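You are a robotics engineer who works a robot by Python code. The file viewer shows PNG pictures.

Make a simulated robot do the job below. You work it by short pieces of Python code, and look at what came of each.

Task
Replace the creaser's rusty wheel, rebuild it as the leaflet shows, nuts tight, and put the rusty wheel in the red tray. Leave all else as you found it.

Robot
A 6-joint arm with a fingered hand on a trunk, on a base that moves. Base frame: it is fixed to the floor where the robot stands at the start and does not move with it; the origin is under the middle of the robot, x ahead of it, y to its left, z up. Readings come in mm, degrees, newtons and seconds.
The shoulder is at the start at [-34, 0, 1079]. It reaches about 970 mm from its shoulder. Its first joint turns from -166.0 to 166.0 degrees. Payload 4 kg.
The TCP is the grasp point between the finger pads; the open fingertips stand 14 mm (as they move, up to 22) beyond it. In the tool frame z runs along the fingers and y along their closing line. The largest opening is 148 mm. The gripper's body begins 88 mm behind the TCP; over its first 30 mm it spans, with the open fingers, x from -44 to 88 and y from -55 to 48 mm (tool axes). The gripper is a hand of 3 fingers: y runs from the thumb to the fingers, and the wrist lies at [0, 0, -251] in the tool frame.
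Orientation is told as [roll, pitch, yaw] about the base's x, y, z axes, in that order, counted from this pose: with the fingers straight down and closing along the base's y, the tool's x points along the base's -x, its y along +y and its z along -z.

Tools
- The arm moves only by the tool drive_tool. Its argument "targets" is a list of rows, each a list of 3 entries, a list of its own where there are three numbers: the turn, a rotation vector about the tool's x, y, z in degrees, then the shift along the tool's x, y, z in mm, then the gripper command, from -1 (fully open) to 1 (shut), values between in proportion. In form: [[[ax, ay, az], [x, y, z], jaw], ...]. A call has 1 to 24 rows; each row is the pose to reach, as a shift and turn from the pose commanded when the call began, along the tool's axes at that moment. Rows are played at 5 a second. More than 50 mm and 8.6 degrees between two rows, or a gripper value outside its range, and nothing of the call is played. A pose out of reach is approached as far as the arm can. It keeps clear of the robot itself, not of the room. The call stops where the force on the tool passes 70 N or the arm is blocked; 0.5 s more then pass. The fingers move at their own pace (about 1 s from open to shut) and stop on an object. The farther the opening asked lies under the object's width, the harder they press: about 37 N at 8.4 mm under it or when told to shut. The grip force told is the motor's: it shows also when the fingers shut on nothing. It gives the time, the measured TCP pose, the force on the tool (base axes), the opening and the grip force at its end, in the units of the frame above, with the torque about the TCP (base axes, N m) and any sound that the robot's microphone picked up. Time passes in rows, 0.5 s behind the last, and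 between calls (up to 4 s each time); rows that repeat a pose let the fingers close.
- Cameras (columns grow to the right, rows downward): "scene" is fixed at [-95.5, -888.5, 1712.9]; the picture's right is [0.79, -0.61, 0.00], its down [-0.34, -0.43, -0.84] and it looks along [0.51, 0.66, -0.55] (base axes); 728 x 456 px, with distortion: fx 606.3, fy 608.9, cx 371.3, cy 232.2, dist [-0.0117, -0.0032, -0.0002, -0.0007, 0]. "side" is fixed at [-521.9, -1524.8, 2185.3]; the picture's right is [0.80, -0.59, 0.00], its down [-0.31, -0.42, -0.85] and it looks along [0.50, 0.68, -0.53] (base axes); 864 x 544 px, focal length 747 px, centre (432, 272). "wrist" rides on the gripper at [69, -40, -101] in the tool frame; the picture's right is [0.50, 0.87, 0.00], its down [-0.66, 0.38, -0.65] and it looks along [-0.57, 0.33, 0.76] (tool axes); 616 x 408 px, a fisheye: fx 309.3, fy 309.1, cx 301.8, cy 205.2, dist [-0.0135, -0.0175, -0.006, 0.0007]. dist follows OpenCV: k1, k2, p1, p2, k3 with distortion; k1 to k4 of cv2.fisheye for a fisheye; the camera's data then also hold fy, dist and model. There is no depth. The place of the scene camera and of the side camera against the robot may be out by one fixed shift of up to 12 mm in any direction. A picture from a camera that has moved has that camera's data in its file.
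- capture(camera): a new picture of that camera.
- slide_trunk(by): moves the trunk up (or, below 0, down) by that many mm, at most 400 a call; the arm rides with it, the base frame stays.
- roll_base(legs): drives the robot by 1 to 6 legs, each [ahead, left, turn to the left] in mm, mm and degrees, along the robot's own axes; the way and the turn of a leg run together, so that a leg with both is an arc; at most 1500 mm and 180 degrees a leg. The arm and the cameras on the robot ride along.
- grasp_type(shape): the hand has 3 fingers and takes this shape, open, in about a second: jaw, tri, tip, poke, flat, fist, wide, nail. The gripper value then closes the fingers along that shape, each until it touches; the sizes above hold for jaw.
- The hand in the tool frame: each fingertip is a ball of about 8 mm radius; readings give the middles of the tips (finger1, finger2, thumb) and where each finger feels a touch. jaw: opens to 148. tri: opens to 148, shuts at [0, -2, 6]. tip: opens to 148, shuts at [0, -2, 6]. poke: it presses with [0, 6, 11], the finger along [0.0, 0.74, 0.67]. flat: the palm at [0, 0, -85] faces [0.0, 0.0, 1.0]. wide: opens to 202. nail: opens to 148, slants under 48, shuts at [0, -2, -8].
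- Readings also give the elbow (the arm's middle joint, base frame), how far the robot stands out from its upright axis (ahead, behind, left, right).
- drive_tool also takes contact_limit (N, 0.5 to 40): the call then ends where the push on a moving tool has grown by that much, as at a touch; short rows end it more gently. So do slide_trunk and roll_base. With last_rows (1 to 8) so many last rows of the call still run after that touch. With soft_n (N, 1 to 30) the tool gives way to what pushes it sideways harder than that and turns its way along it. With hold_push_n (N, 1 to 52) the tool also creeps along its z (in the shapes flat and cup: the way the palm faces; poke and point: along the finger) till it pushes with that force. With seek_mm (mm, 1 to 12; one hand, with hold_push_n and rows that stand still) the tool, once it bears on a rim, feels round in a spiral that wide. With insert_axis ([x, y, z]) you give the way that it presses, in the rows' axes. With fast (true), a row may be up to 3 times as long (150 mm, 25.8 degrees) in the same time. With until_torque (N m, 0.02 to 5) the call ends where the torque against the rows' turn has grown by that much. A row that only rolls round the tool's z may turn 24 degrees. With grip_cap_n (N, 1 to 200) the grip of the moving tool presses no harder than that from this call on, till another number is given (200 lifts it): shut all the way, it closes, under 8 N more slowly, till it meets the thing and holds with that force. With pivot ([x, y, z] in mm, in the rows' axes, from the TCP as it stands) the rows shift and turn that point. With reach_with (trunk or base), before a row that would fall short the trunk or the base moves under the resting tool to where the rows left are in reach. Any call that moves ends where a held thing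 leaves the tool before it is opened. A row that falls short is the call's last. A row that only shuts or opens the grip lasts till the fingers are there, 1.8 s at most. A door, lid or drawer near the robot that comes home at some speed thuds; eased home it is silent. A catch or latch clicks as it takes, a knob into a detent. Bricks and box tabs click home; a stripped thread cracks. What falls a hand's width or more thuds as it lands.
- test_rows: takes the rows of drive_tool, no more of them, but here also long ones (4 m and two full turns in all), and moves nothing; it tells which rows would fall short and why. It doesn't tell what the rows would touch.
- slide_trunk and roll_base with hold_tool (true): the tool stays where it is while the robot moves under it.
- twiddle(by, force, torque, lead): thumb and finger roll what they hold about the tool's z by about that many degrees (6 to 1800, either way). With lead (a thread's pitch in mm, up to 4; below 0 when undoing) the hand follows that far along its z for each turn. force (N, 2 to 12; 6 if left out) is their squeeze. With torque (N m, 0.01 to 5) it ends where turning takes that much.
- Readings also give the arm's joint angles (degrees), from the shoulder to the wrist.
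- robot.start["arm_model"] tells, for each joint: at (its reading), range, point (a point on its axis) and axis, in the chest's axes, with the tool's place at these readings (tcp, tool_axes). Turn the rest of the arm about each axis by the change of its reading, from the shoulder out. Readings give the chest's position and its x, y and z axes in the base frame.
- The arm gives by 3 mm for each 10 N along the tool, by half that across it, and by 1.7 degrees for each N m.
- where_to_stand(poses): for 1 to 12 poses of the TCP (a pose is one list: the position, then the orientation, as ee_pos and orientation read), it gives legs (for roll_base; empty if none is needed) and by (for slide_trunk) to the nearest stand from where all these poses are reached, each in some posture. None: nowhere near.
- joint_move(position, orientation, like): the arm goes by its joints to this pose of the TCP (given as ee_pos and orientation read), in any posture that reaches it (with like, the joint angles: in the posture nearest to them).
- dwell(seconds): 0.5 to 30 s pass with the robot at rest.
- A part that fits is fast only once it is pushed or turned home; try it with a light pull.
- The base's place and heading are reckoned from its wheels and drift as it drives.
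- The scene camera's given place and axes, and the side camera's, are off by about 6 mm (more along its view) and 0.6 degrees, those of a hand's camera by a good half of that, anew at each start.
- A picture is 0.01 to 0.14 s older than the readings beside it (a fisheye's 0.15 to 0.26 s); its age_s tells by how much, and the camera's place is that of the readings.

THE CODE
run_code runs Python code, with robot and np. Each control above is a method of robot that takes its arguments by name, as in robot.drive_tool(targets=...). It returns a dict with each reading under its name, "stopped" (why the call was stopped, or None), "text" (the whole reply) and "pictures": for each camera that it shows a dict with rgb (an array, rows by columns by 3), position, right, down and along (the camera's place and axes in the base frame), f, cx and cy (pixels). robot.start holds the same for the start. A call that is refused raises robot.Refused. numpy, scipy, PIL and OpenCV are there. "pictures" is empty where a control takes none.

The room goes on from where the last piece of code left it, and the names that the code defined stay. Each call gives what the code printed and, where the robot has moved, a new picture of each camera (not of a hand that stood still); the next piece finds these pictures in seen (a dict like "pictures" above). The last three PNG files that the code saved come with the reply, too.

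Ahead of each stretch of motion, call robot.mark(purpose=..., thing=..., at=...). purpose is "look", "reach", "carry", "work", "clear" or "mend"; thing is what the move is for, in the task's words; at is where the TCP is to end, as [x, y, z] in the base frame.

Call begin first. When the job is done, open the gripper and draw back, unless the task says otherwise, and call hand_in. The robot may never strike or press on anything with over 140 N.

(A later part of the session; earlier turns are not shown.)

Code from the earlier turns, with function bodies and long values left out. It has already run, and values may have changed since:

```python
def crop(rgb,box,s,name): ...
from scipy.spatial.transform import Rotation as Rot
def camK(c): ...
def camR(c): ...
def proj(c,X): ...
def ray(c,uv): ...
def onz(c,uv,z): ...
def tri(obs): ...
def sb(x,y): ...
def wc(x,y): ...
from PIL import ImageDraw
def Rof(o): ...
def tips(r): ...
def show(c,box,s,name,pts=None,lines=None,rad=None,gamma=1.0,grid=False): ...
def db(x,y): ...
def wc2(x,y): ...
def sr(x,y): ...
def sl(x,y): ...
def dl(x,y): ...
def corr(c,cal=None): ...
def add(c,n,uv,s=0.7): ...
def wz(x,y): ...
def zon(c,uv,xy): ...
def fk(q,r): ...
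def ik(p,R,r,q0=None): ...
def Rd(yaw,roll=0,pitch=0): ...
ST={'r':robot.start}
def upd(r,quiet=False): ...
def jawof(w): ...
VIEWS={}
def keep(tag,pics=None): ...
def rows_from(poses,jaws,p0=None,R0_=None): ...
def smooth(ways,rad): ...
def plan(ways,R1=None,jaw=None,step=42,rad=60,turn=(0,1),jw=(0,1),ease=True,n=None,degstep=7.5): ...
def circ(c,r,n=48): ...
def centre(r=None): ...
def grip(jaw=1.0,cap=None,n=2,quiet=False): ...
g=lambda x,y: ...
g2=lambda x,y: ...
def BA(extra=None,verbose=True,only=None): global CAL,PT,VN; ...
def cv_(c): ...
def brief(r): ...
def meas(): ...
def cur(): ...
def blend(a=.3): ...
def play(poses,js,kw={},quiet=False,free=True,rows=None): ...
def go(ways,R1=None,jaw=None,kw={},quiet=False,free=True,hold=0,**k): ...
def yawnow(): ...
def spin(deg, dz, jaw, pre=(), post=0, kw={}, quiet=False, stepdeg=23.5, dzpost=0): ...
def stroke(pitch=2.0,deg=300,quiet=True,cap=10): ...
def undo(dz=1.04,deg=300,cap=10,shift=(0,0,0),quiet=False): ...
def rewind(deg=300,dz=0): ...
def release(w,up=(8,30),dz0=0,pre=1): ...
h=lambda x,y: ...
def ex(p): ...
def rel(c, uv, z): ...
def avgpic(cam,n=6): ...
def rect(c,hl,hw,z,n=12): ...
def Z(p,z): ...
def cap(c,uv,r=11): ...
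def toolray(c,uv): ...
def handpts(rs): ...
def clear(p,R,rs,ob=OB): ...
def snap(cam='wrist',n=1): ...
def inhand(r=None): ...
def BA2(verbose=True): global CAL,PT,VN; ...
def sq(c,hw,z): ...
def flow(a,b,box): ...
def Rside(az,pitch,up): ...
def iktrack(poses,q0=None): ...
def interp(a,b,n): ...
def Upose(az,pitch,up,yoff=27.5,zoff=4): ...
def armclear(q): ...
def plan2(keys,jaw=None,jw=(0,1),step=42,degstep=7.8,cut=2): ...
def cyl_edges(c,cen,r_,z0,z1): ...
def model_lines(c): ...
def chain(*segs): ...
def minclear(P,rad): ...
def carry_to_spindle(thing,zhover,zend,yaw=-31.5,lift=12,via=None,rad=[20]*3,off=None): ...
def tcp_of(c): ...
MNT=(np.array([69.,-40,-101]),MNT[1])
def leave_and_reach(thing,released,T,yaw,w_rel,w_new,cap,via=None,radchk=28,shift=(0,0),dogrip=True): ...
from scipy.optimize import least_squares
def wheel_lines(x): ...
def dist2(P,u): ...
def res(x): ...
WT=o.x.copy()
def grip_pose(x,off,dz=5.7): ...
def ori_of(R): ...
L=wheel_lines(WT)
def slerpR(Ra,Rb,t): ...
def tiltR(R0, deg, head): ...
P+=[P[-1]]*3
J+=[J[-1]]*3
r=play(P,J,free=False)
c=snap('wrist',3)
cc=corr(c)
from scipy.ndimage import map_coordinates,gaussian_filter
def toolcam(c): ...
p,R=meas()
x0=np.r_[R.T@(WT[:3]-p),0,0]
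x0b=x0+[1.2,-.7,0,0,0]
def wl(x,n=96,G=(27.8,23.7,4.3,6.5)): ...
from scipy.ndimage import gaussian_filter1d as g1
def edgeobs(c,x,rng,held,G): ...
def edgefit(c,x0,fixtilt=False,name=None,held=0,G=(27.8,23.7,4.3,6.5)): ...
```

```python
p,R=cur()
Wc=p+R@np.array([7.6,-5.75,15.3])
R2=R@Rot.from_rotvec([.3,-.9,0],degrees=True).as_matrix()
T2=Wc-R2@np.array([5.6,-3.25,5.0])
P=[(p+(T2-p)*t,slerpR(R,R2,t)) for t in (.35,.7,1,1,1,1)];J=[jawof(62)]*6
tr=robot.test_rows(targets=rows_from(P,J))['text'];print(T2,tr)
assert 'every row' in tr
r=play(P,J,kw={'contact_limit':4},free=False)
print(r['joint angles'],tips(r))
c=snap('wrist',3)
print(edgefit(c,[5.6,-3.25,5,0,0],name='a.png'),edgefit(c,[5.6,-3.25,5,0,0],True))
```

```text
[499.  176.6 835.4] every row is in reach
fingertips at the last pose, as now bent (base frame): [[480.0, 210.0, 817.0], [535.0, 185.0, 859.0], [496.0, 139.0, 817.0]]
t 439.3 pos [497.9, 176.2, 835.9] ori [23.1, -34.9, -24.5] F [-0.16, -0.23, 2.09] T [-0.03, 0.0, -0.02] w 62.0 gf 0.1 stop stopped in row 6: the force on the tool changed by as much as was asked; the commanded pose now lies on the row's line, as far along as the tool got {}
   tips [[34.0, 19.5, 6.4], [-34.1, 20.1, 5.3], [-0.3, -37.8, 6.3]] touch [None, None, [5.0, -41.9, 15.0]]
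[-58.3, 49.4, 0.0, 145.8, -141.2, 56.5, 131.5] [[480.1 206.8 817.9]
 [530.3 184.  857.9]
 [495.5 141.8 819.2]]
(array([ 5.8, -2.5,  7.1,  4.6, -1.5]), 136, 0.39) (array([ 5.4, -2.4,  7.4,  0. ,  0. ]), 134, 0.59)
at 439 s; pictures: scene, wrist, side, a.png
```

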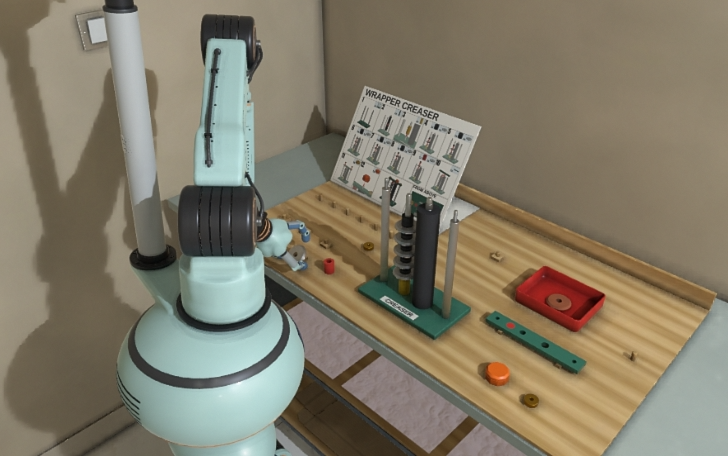

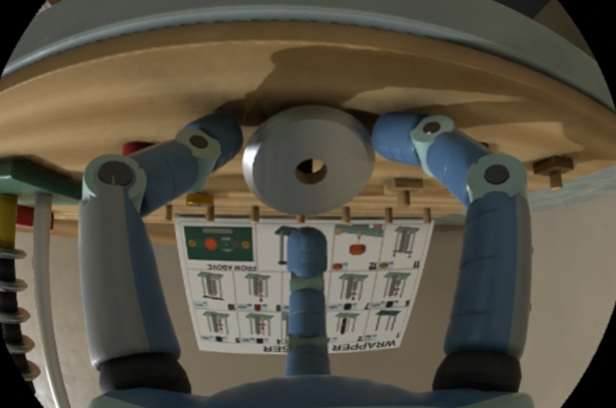

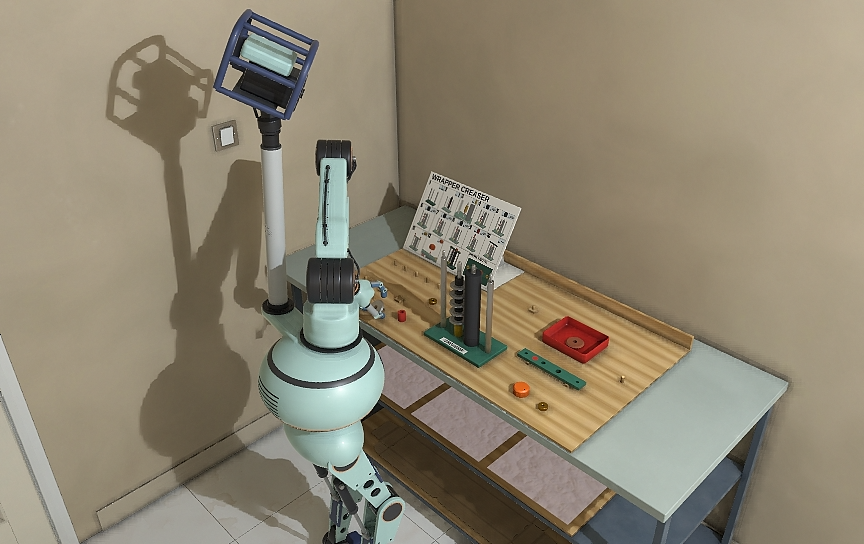

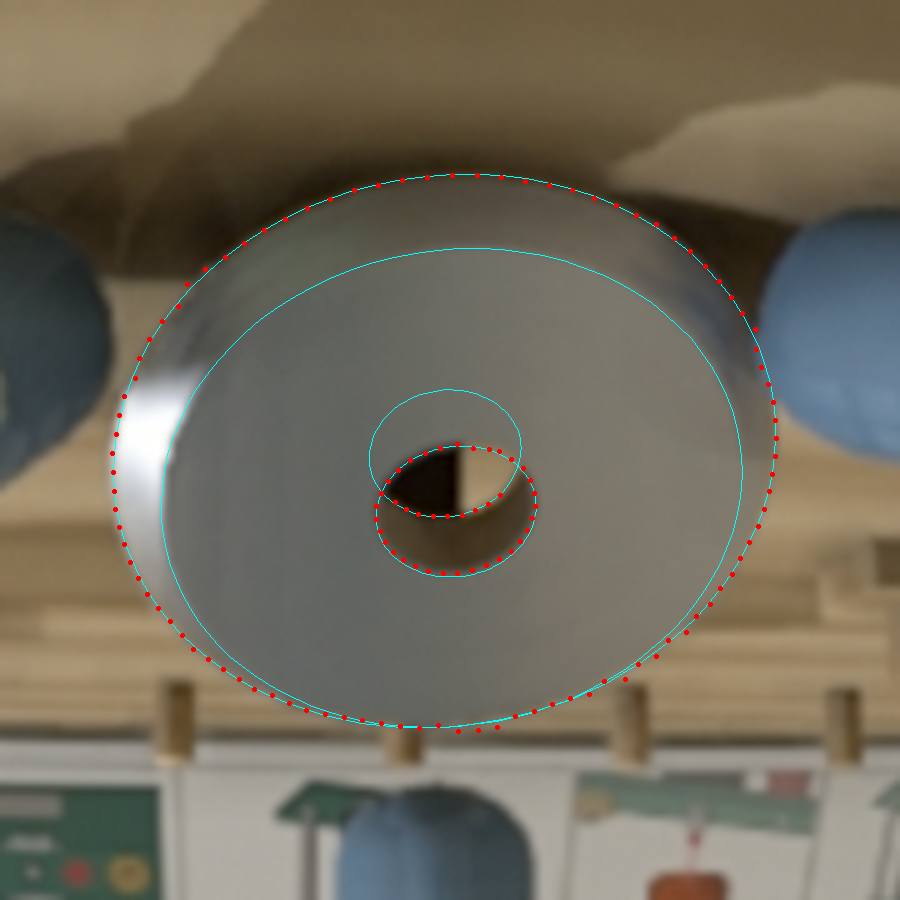

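```python
r=robot.dwell(seconds=0.8);upd(r);print(cur()[0])
c=snap('wrist',3)
xw=edgefit(c,[5.8,-2.5,7.1,4.6,-1.5],name='a.png');print(xw)
p,R=meas()
x=xw[0];Rw=Rot.from_rotvec([x[3],x[4],0],degrees=True).as_matrix();nn=Rw[:,2]
for nm,d in (('f1',[.866,.5]),('f2',[-.866,.5]),('th',[0,-1])):
    d=np.array(d);rr=np.roots([1,-2*d@x[:2],x[:2]@x[:2]-27.8**2]).max();q=d*rr
    print(nm,'rim at r',round(rr,1),'z',round(x[2]-((q-x[:2])@nn[:2])/nn[2],1))
print('wheel base',p+R@x[:3],'normal',-R@nn)
```

```text
t 440.1 pos [497.9, 176.2, 835.9] ori [23.1, -34.9, -24.5] F [0.28, 0.39, 0.91] T [-0.01, 0.0, -0.04] w 62.5 gf 0.1 stop None {}
   tips [[34.0, 19.5, 6.4], [-34.1, 20.1, 5.3], [0.2, -38.5, 6.1]] touch [None, None, [5.3, -42.2, 14.5]]
[498.6 176.6 836.2]
(array([ 5.9, -2.5,  7.1,  5. , -1.3]), 136, 0.34)
f1 rim at r 31.1 z 9.1
f2 rim at r 21.4 z 7.7
th rim at r 29.7 z 4.6
wheel base [497.6 176.8 826.4] normal [-0.6 -0.   0.8]
at 440 s; pictures: scene, wrist, side, a.png
```

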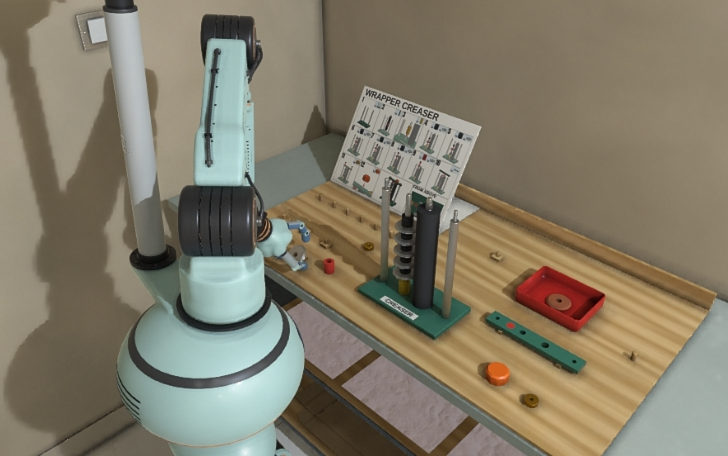

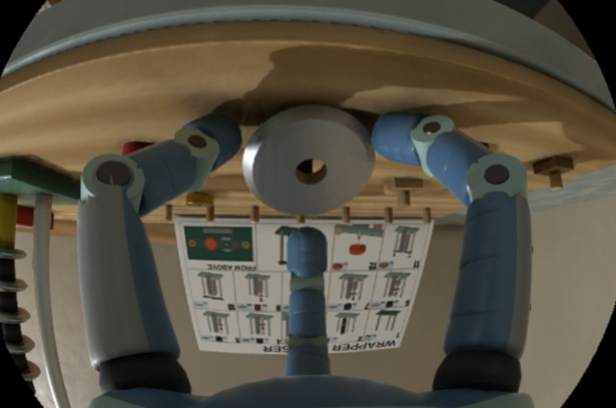

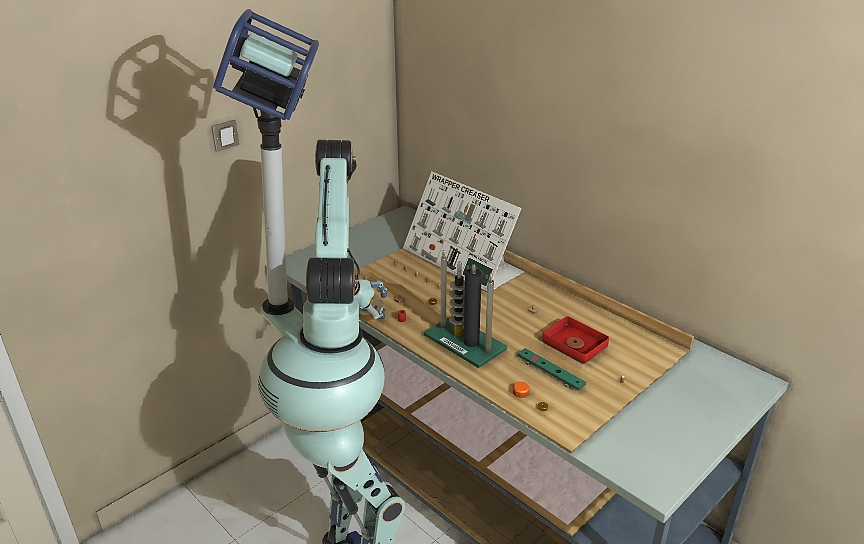

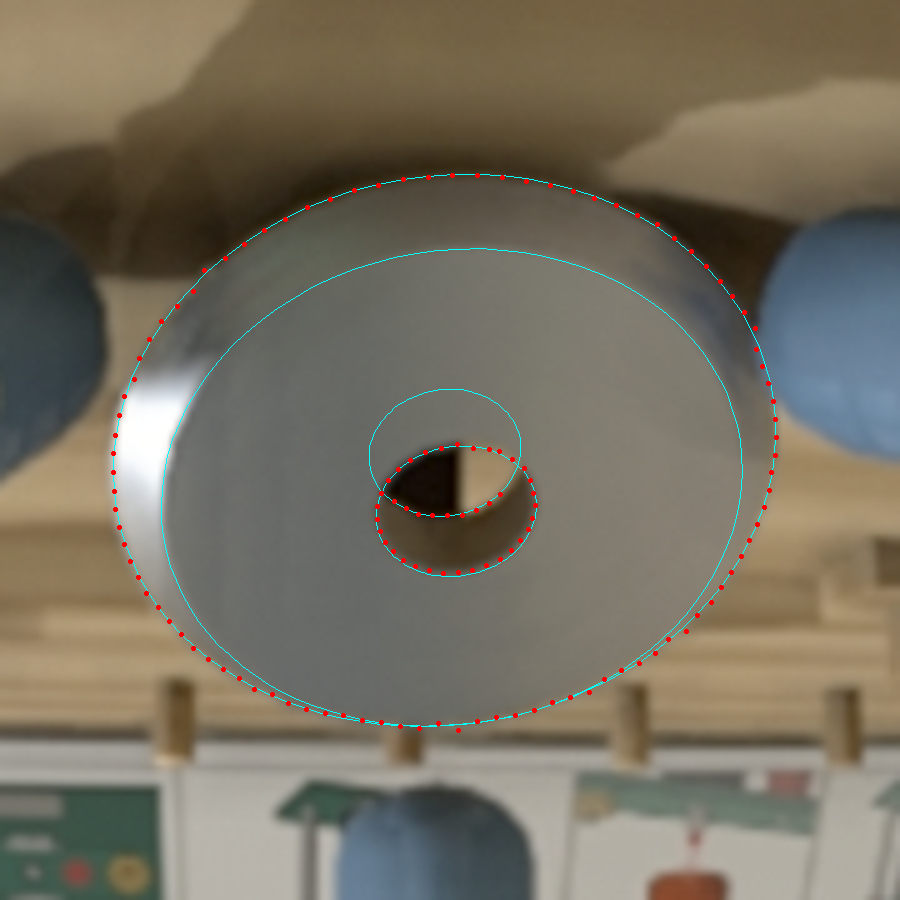

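```python
def square_to(x,off,dz=5.0,pR=None):
    p,R=pR or cur();Wc=p+R@x[:3];n=-R@Rot.from_rotvec([x[3],x[4],0],degrees=True).as_matrix()[:,2]
    up=np.array([0,0,1.])-n*n[2];up/=np.linalg.norm(up);tz=-n;side=np.cross(tz,up)
    R2=np.c_[-.8660254*up-.5*side,.5*up-.8660254*side,tz];R2=Rot.from_matrix(R2).as_matrix()
    return Wc+n*dz+up*off,R2,n,up
p,R=cur()
T3,R3,n3,up3=square_to(xw[0],11)
print(T3,Rot.from_matrix(R.T@R3).as_rotvec(degrees=True),n3)
P=[(p+up3*1.5,R)]+[(p+(T3-p)*t+up3*1.5*(1-t),slerpR(R,R3,t)) for t in (.35,.7,1,1,1,1)];J=[jawof(68)]*len(P)
tr=robot.test_rows(targets=rows_from(P,J))['text'];print(tr)
assert 'every row' in tr
r=play(P,J,kw={'contact_limit':4},free=False)
print(r['joint angles'],tips(r))
c=snap('wrist',3)
def rimz(x):
    nn=Rot.from_rotvec([x[3],x[4],0],degrees=True).as_matrix()[:,2];out={}
    for nm,d in (('f1',[.866,.5]),('f2',[-.866,.5]),('th',[0,-1])):
        d=np.array(d);rr=np.roots([1,-2*d@x[:2],x[:2]@x[:2]-27.8**2]).max();q=d*rr
        out[nm]=(round(float(rr),1),round(float(x[2]-((q-x[:2])@nn[:2])/nn[2]),1))
    return out
xw=edgefit(c,[9.5,-5.5,5,0,0],name='a.png');print(xw,rimz(xw[0]))
```

```text
[503.5 177.6 837.6] [ 4.9 -1.6  6.7] [-0.6 -0.   0.8]
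every row is in reach
fingertips at the last pose, as now bent (base frame): [[489.0, 211.0, 820.0], [537.0, 181.0, 859.0], [495.0, 144.0, 820.0]]
t 441.4 pos [500.8, 177.3, 837.8] ori [22.7, -34.3, -28.3] F [-0.1, -0.6, 1.8] T [-0.07, 0.03, 0.02] w 70.2 gf 0.0 stop stopped in row 4: the force on the tool changed by as much as was asked; the commanded pose now lies on the row's line, as far along as the tool got {}
   tips [[36.4, 20.8, 6.1], [-36.0, 21.6, 5.5], [0.0, -43.4, 5.4]] touch [None, None, [5.1, -48.0, 15.7]]
[-58.9, 48.2, 0.0, 144.4, -136.6, 53.3, 131.1] [[483.3 211.2 819.3]
 [535.8 183.5 860.8]
 [493.6 138.1 819.8]]
(array([ 9.2, -3.4,  6.5,  2.7, -0.8]), 136, 0.31) {'f1': (33.0, 7.7), 'f2': (18.1, 6.7), 'th': (29.6, 5.1)}
at 441 s; pictures: scene, wrist, side, a.png
```

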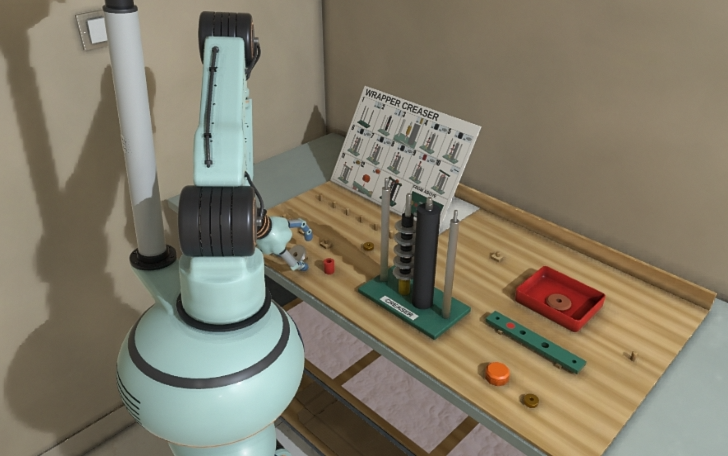

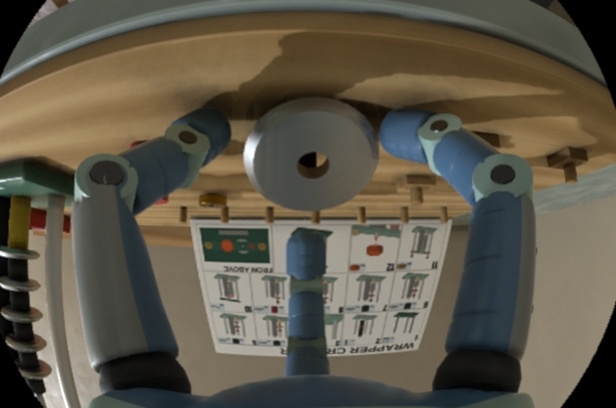

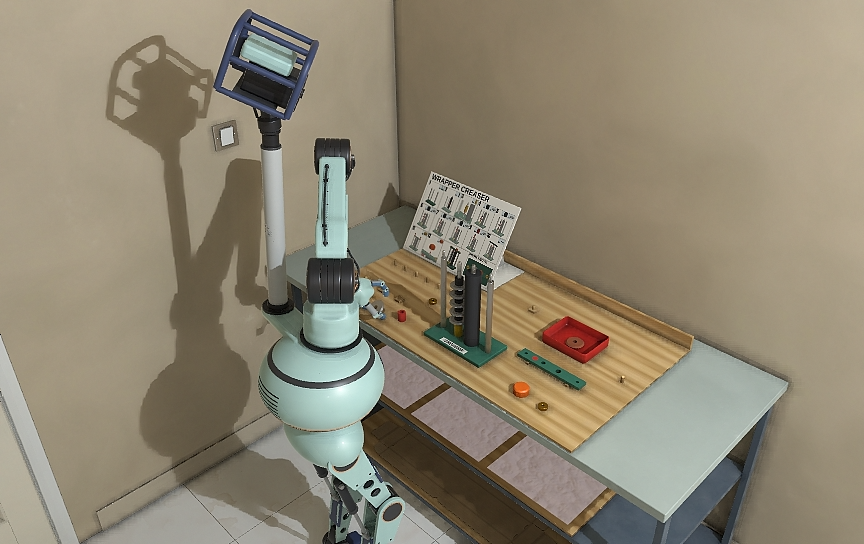

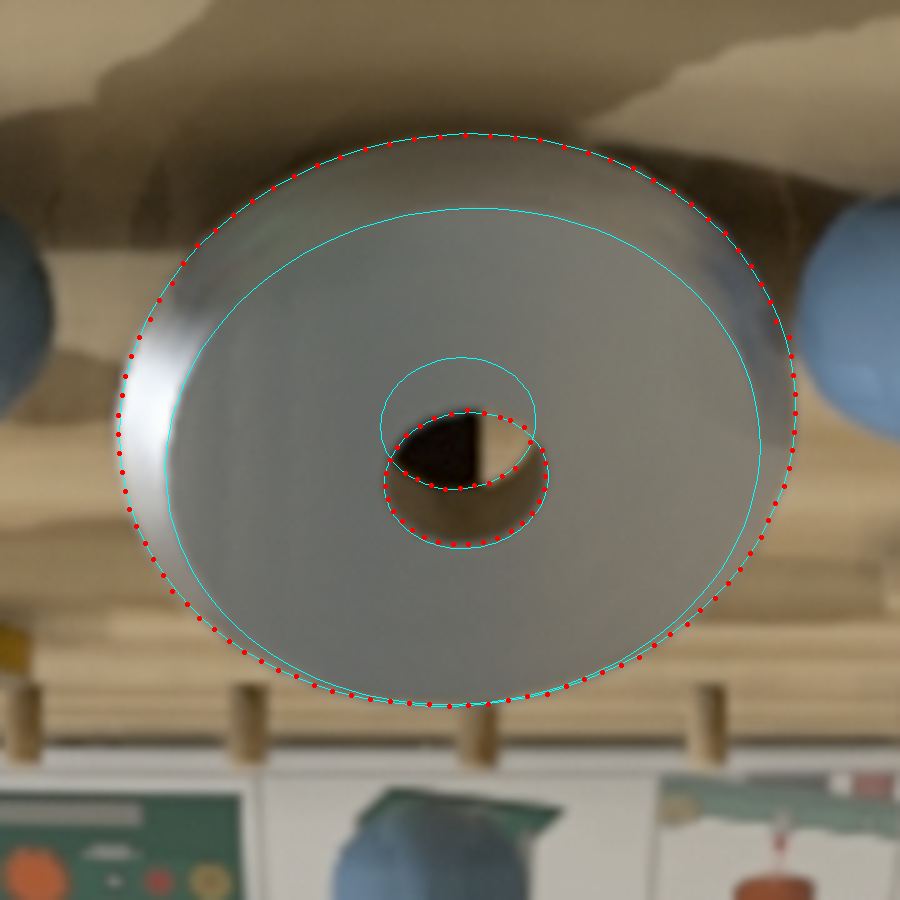

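```python
p,R=cur();print(p,meas()[0],Rot.from_matrix(R@meas()[1].T).as_rotvec(degrees=True))
T3,R3,n3,up3=square_to(xw[0],12)
print(T3,Rot.from_matrix(R.T@R3).as_rotvec(degrees=True),n3)
P=[(p+(T3-p)*t+np.array([0,0,1.])*(1-t),slerpR(R,R3,t)) for t in (.3,.65,1,1,1,1)];J=[ST['jaw']]*len(P)
tr=robot.test_rows(targets=rows_from(P,J))['text'];print(tr)
assert 'every row' in tr
r=play(P,J,kw={'contact_limit':7},free=False)
print(r['joint angles'],tips(r))
c=snap('wrist',3)
xw=edgefit(c,[10.4,-6,5,0,0],name='a.png');print(xw,rimz(xw[0]))
```

```text
[501.4 177.1 837.4] [500.8 177.3 837.8] [0.1 0.  0. ]
[504.1 178.7 837.7] [ 2.7 -0.9  3.7] [-0.6 -0.   0.8]
every row is in reach
fingertips at the last pose, as now bent (base frame): [[490.0, 214.0, 820.0], [540.0, 181.0, 861.0], [494.0, 140.0, 819.0]]
t 442.8 pos [504.1, 178.3, 838.5] ori [22.8, -33.8, -32.8] F [-0.01, 0.34, -0.49] T [0.0, 0.03, 0.01] w 68.3 gf 0.1 stop None {}
   tips [[36.4, 20.8, 6.1], [-36.0, 21.6, 5.5], [-0.2, -42.3, 6.0]] touch None
[-59.9, 47.8, 0.0, 142.4, -131.2, 50.8, 130.7] [[489.2 213.5 820.3]
 [539.6 181.6 861.3]
 [494.6 140.8 820.4]]
(array([10.8, -6.6,  4.2,  0.5, -0.1]), 136, 0.3) {'f1': (31.6, 4.5), 'f2': (15.2, 4.3), 'th': (32.2, 4.0)}
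at 443 s; pictures: scene, wrist, side, a.png
```

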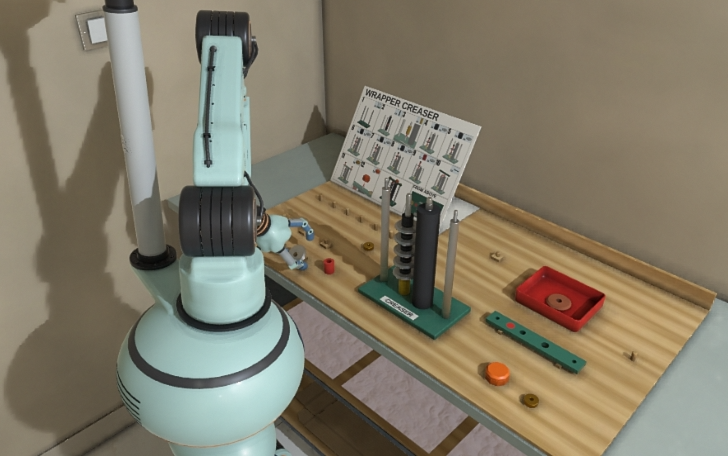

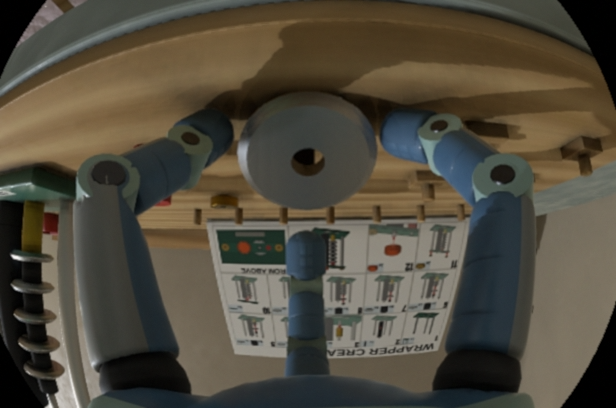

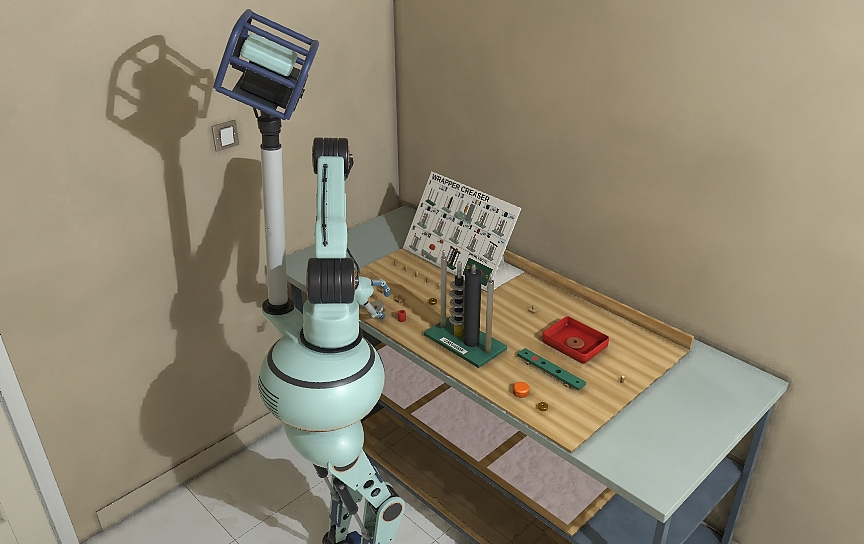

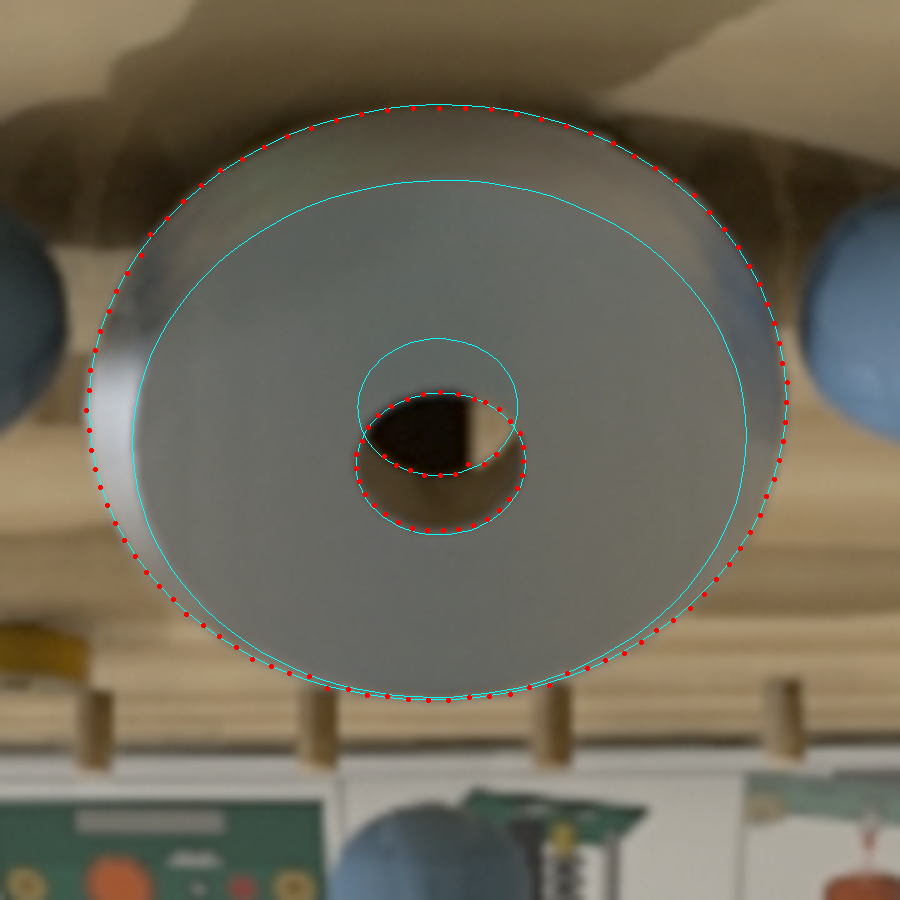

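```python
p,R=cur();q=p-R[:,2]*0.7
r=play([(q,R),(q,R)],[ST['jaw']]*2,free=False)
r=grip(1.0,7,n=3)
c=snap('wrist',3)
xw=edgefit(c,[10,-6,5,0,0],name='a.png',held=1);print(xw,rimz(xw[0]),inhand())
```

```text
t 443.3 pos [504.1, 178.2, 838.4] ori [22.8, -33.8, -32.8] F [-0.1, 0.5, -0.2] T [0.03, -0.02, 0.01] w 68.3 gf 0.1 stop None {}
   tips [[36.4, 20.8, 6.1], [-36.0, 21.6, 5.5], [-0.2, -42.3, 6.0]] touch None
t 444.8 pos [504.2, 178.2, 838.3] ori [22.9, -33.8, -32.8] F [-0.2, 0.16, -0.13] T [0.05, -0.02, -0.01] w 51.1 gf 0.4 stop None {}
   tips [[34.3, 19.8, 6.1], [-19.9, 12.2, 5.7], [0.1, -39.0, 6.1]] touch [[28.6, 13.5, 5.1], [-14.9, 6.6, 5.1], [1.5, -30.4, 4.6]]
   centre (array([491.7, 177.6, 830.3]), np.float64(34.03833320528717))
(array([10.5, -6.1,  4.4, -0.5, -0.3]), 93, 0.32) {'f1': (31.8, 4.3), 'f2': (15.7, 4.1), 'th': (31.8, 4.5)} [10.2 -5.5  6. ]
at 445 s; pictures: scene, wrist, side, a.png
```

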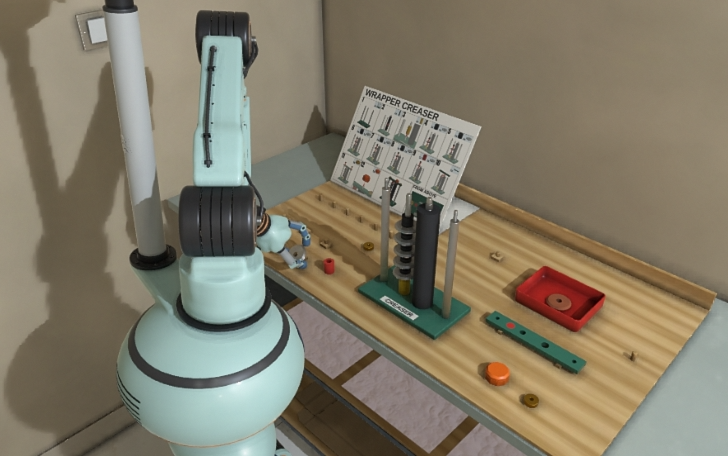

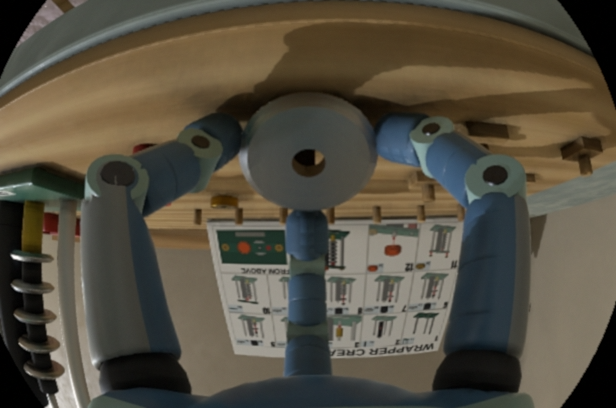

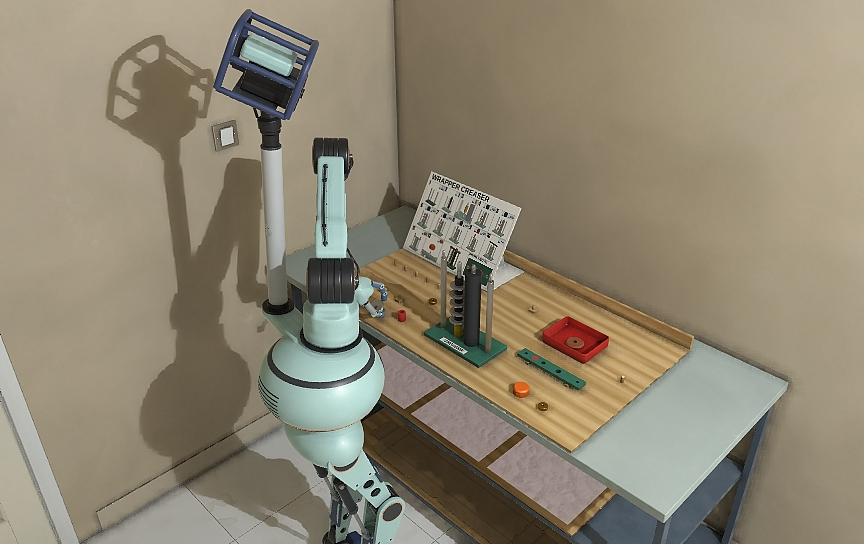

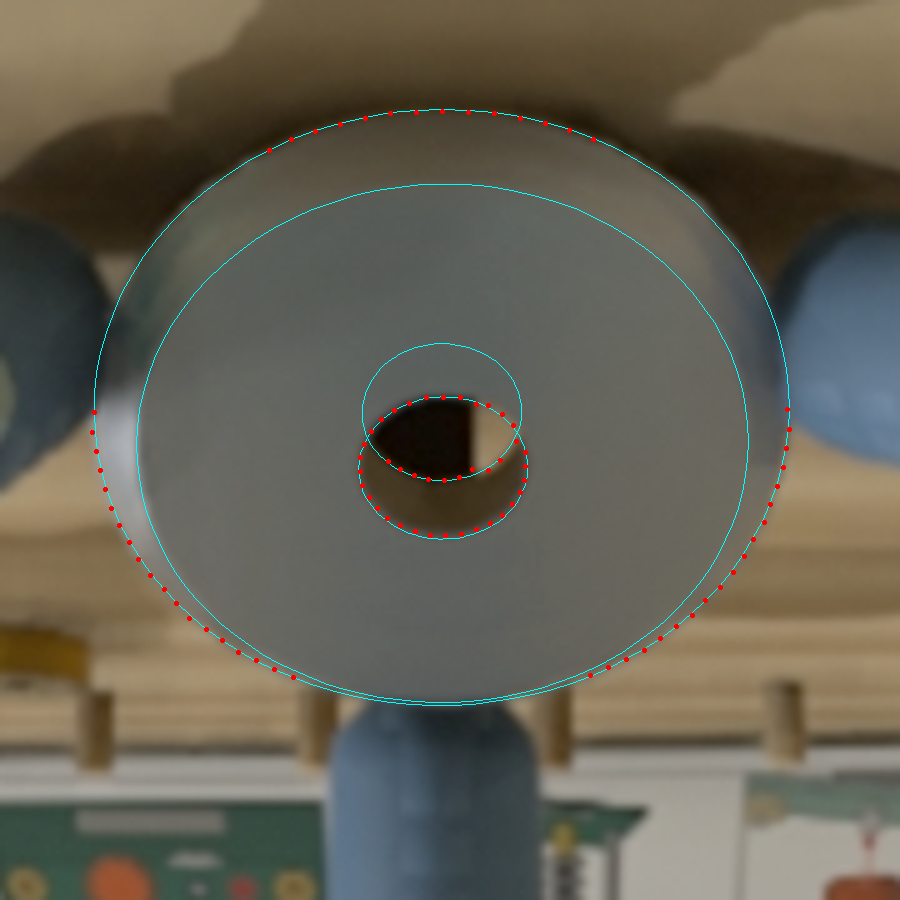

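```python
r=grip(1.0,11,n=3)
c=snap('wrist',3)
xw=edgefit(c,[10,-6,5,0,0],name='a.png',held=1);print(xw,rimz(xw[0]),inhand())
```

```text
t 445.9 pos [504.3, 178.3, 838.4] ori [22.8, -33.9, -32.7] F [0.17, 0.47, -0.18] T [0.0, -0.02, -0.04] w 29.8 gf 11.8 stop None {}
   tips [[15.7, 9.0, 2.6], [-2.0, -0.2, -0.8], [-0.7, -16.6, 2.1]] touch [[12.2, 6.4, -2.1], [3.8, 0.8, 0.5], None]
   centre (array([481.9, 176.6, 834.2]), np.float64(23.18140654790823))
(array([ 8.6, -5.2,  6.6, -4.1, -0.3]), 45, 0.45) {'f1': (31.2, 5.2), 'f2': (17.7, 5.4), 'th': (31.7, 8.5)} [12.9 -7.3  1.3]
at 446 s; pictures: scene, wrist, side, a.png
```

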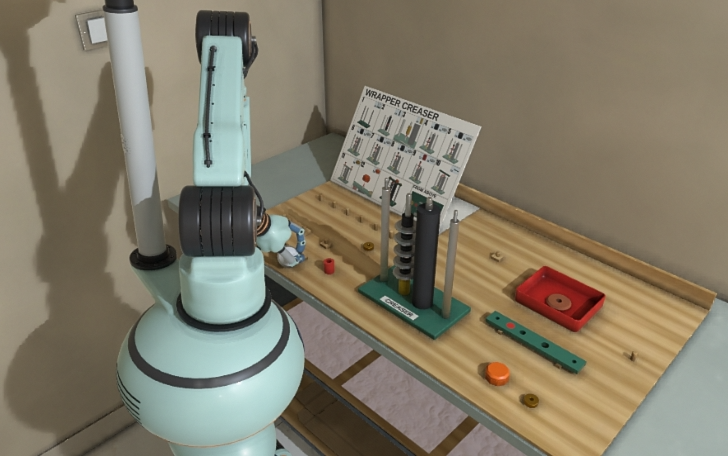

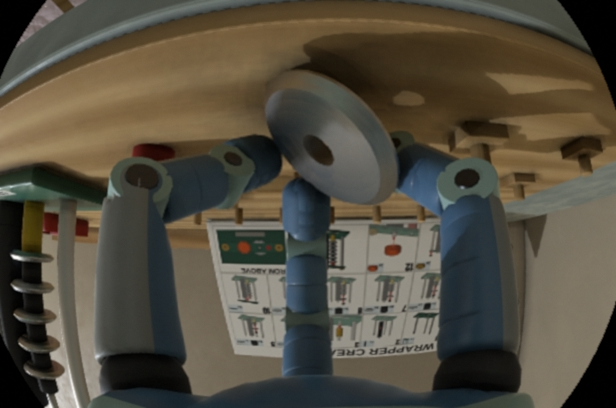

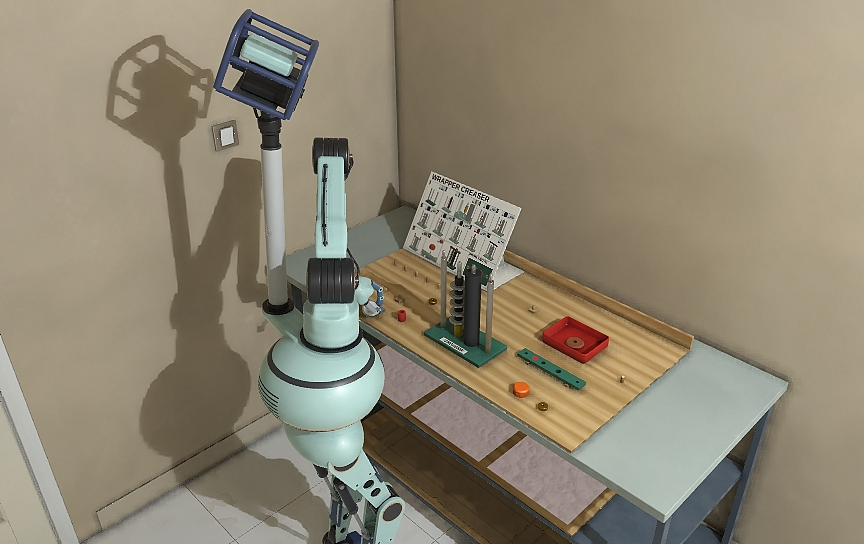

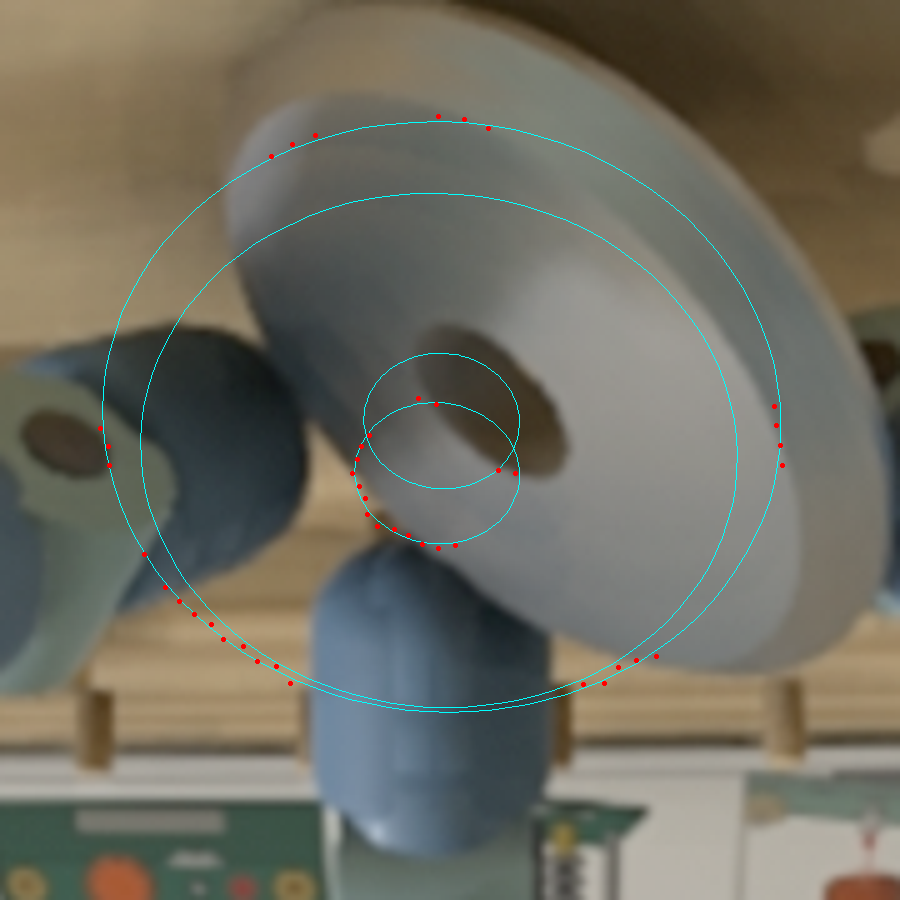

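```python
r=robot.dwell(seconds=0.6);upd(r);print(r['text'])
c=snap('wrist',3);cc=corr(c);keep('T2',{'wrist':c})
show(cc,(240,50,430,240),5,'a.png',grid=True,gamma=.7)
s=snap('scene',3);show(corr(s),(255,205,335,285),12,'b.png',pts=tips(ST['r']),rad=8,grid=True)
s2=snap('side',3);show(corr(s2),(345,270,405,330),15,'c.png',grid=True)
print(tips(ST['r']))
```

```text
t 446.5 pos [504.2, 178.4, 838.9] ori [22.9, -33.9, -32.7] F [0.14, 0.65, 0.57] T [-0.01, -0.03, -0.02] w 21.2 gf 11.1 stop None {}
   tips [[14.7, 7.0, 3.1], [-1.0, -1.0, 1.4], [-0.4, -14.4, 0.9]] touch [[10.7, 4.3, -0.3], [2.9, -3.0, 3.3], None]
clock: 446.5
ee_pos: [504.2, 178.4, 838.9]
orientation: [22.9, -33.9, -32.7]
force: [0.4, 0.2, 2.2]
mean force: [0.14, 0.65, 0.57]
torque: [-0.01, -0.03, -0.02]
grip_width: 21.2
grip_force: 11.1
shape: jaw
fingertips: [[14.7, 7.0, 3.1], [-1.0, -1.0, 1.4], [-0.4, -14.4, 0.9]]
touch: [[10.7, 4.3, -0.3], [2.9, -3.0, 3.3], -]
joint angles: [-59.9, 47.8, 0.0, 142.4, -131.1, 50.8, 130.6]
elbow: [383.8, 188.4, 1375.8]
trunk travel left (down, up): [-311.0, 6.0]
robot x, y, heading: [223.5, -75.3, 0.4]
stands out: [300.0, 260.0, 369.0, 260.0]
chest position: [185.7, -75.0, 1166.6]
chest axes: [[0.9969, 0.0061, -0.0784], [-0.0062, 1.0, 0.0], [0.0784, 0.0005, 0.9969]]
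[[498.1 191.4 830.6]
 [505.5 177.1 838.1]
 [500.5 165.4 833.8]]
at 447 s; pictures: scene, wrist, side, a.png, b.png, c.png
```

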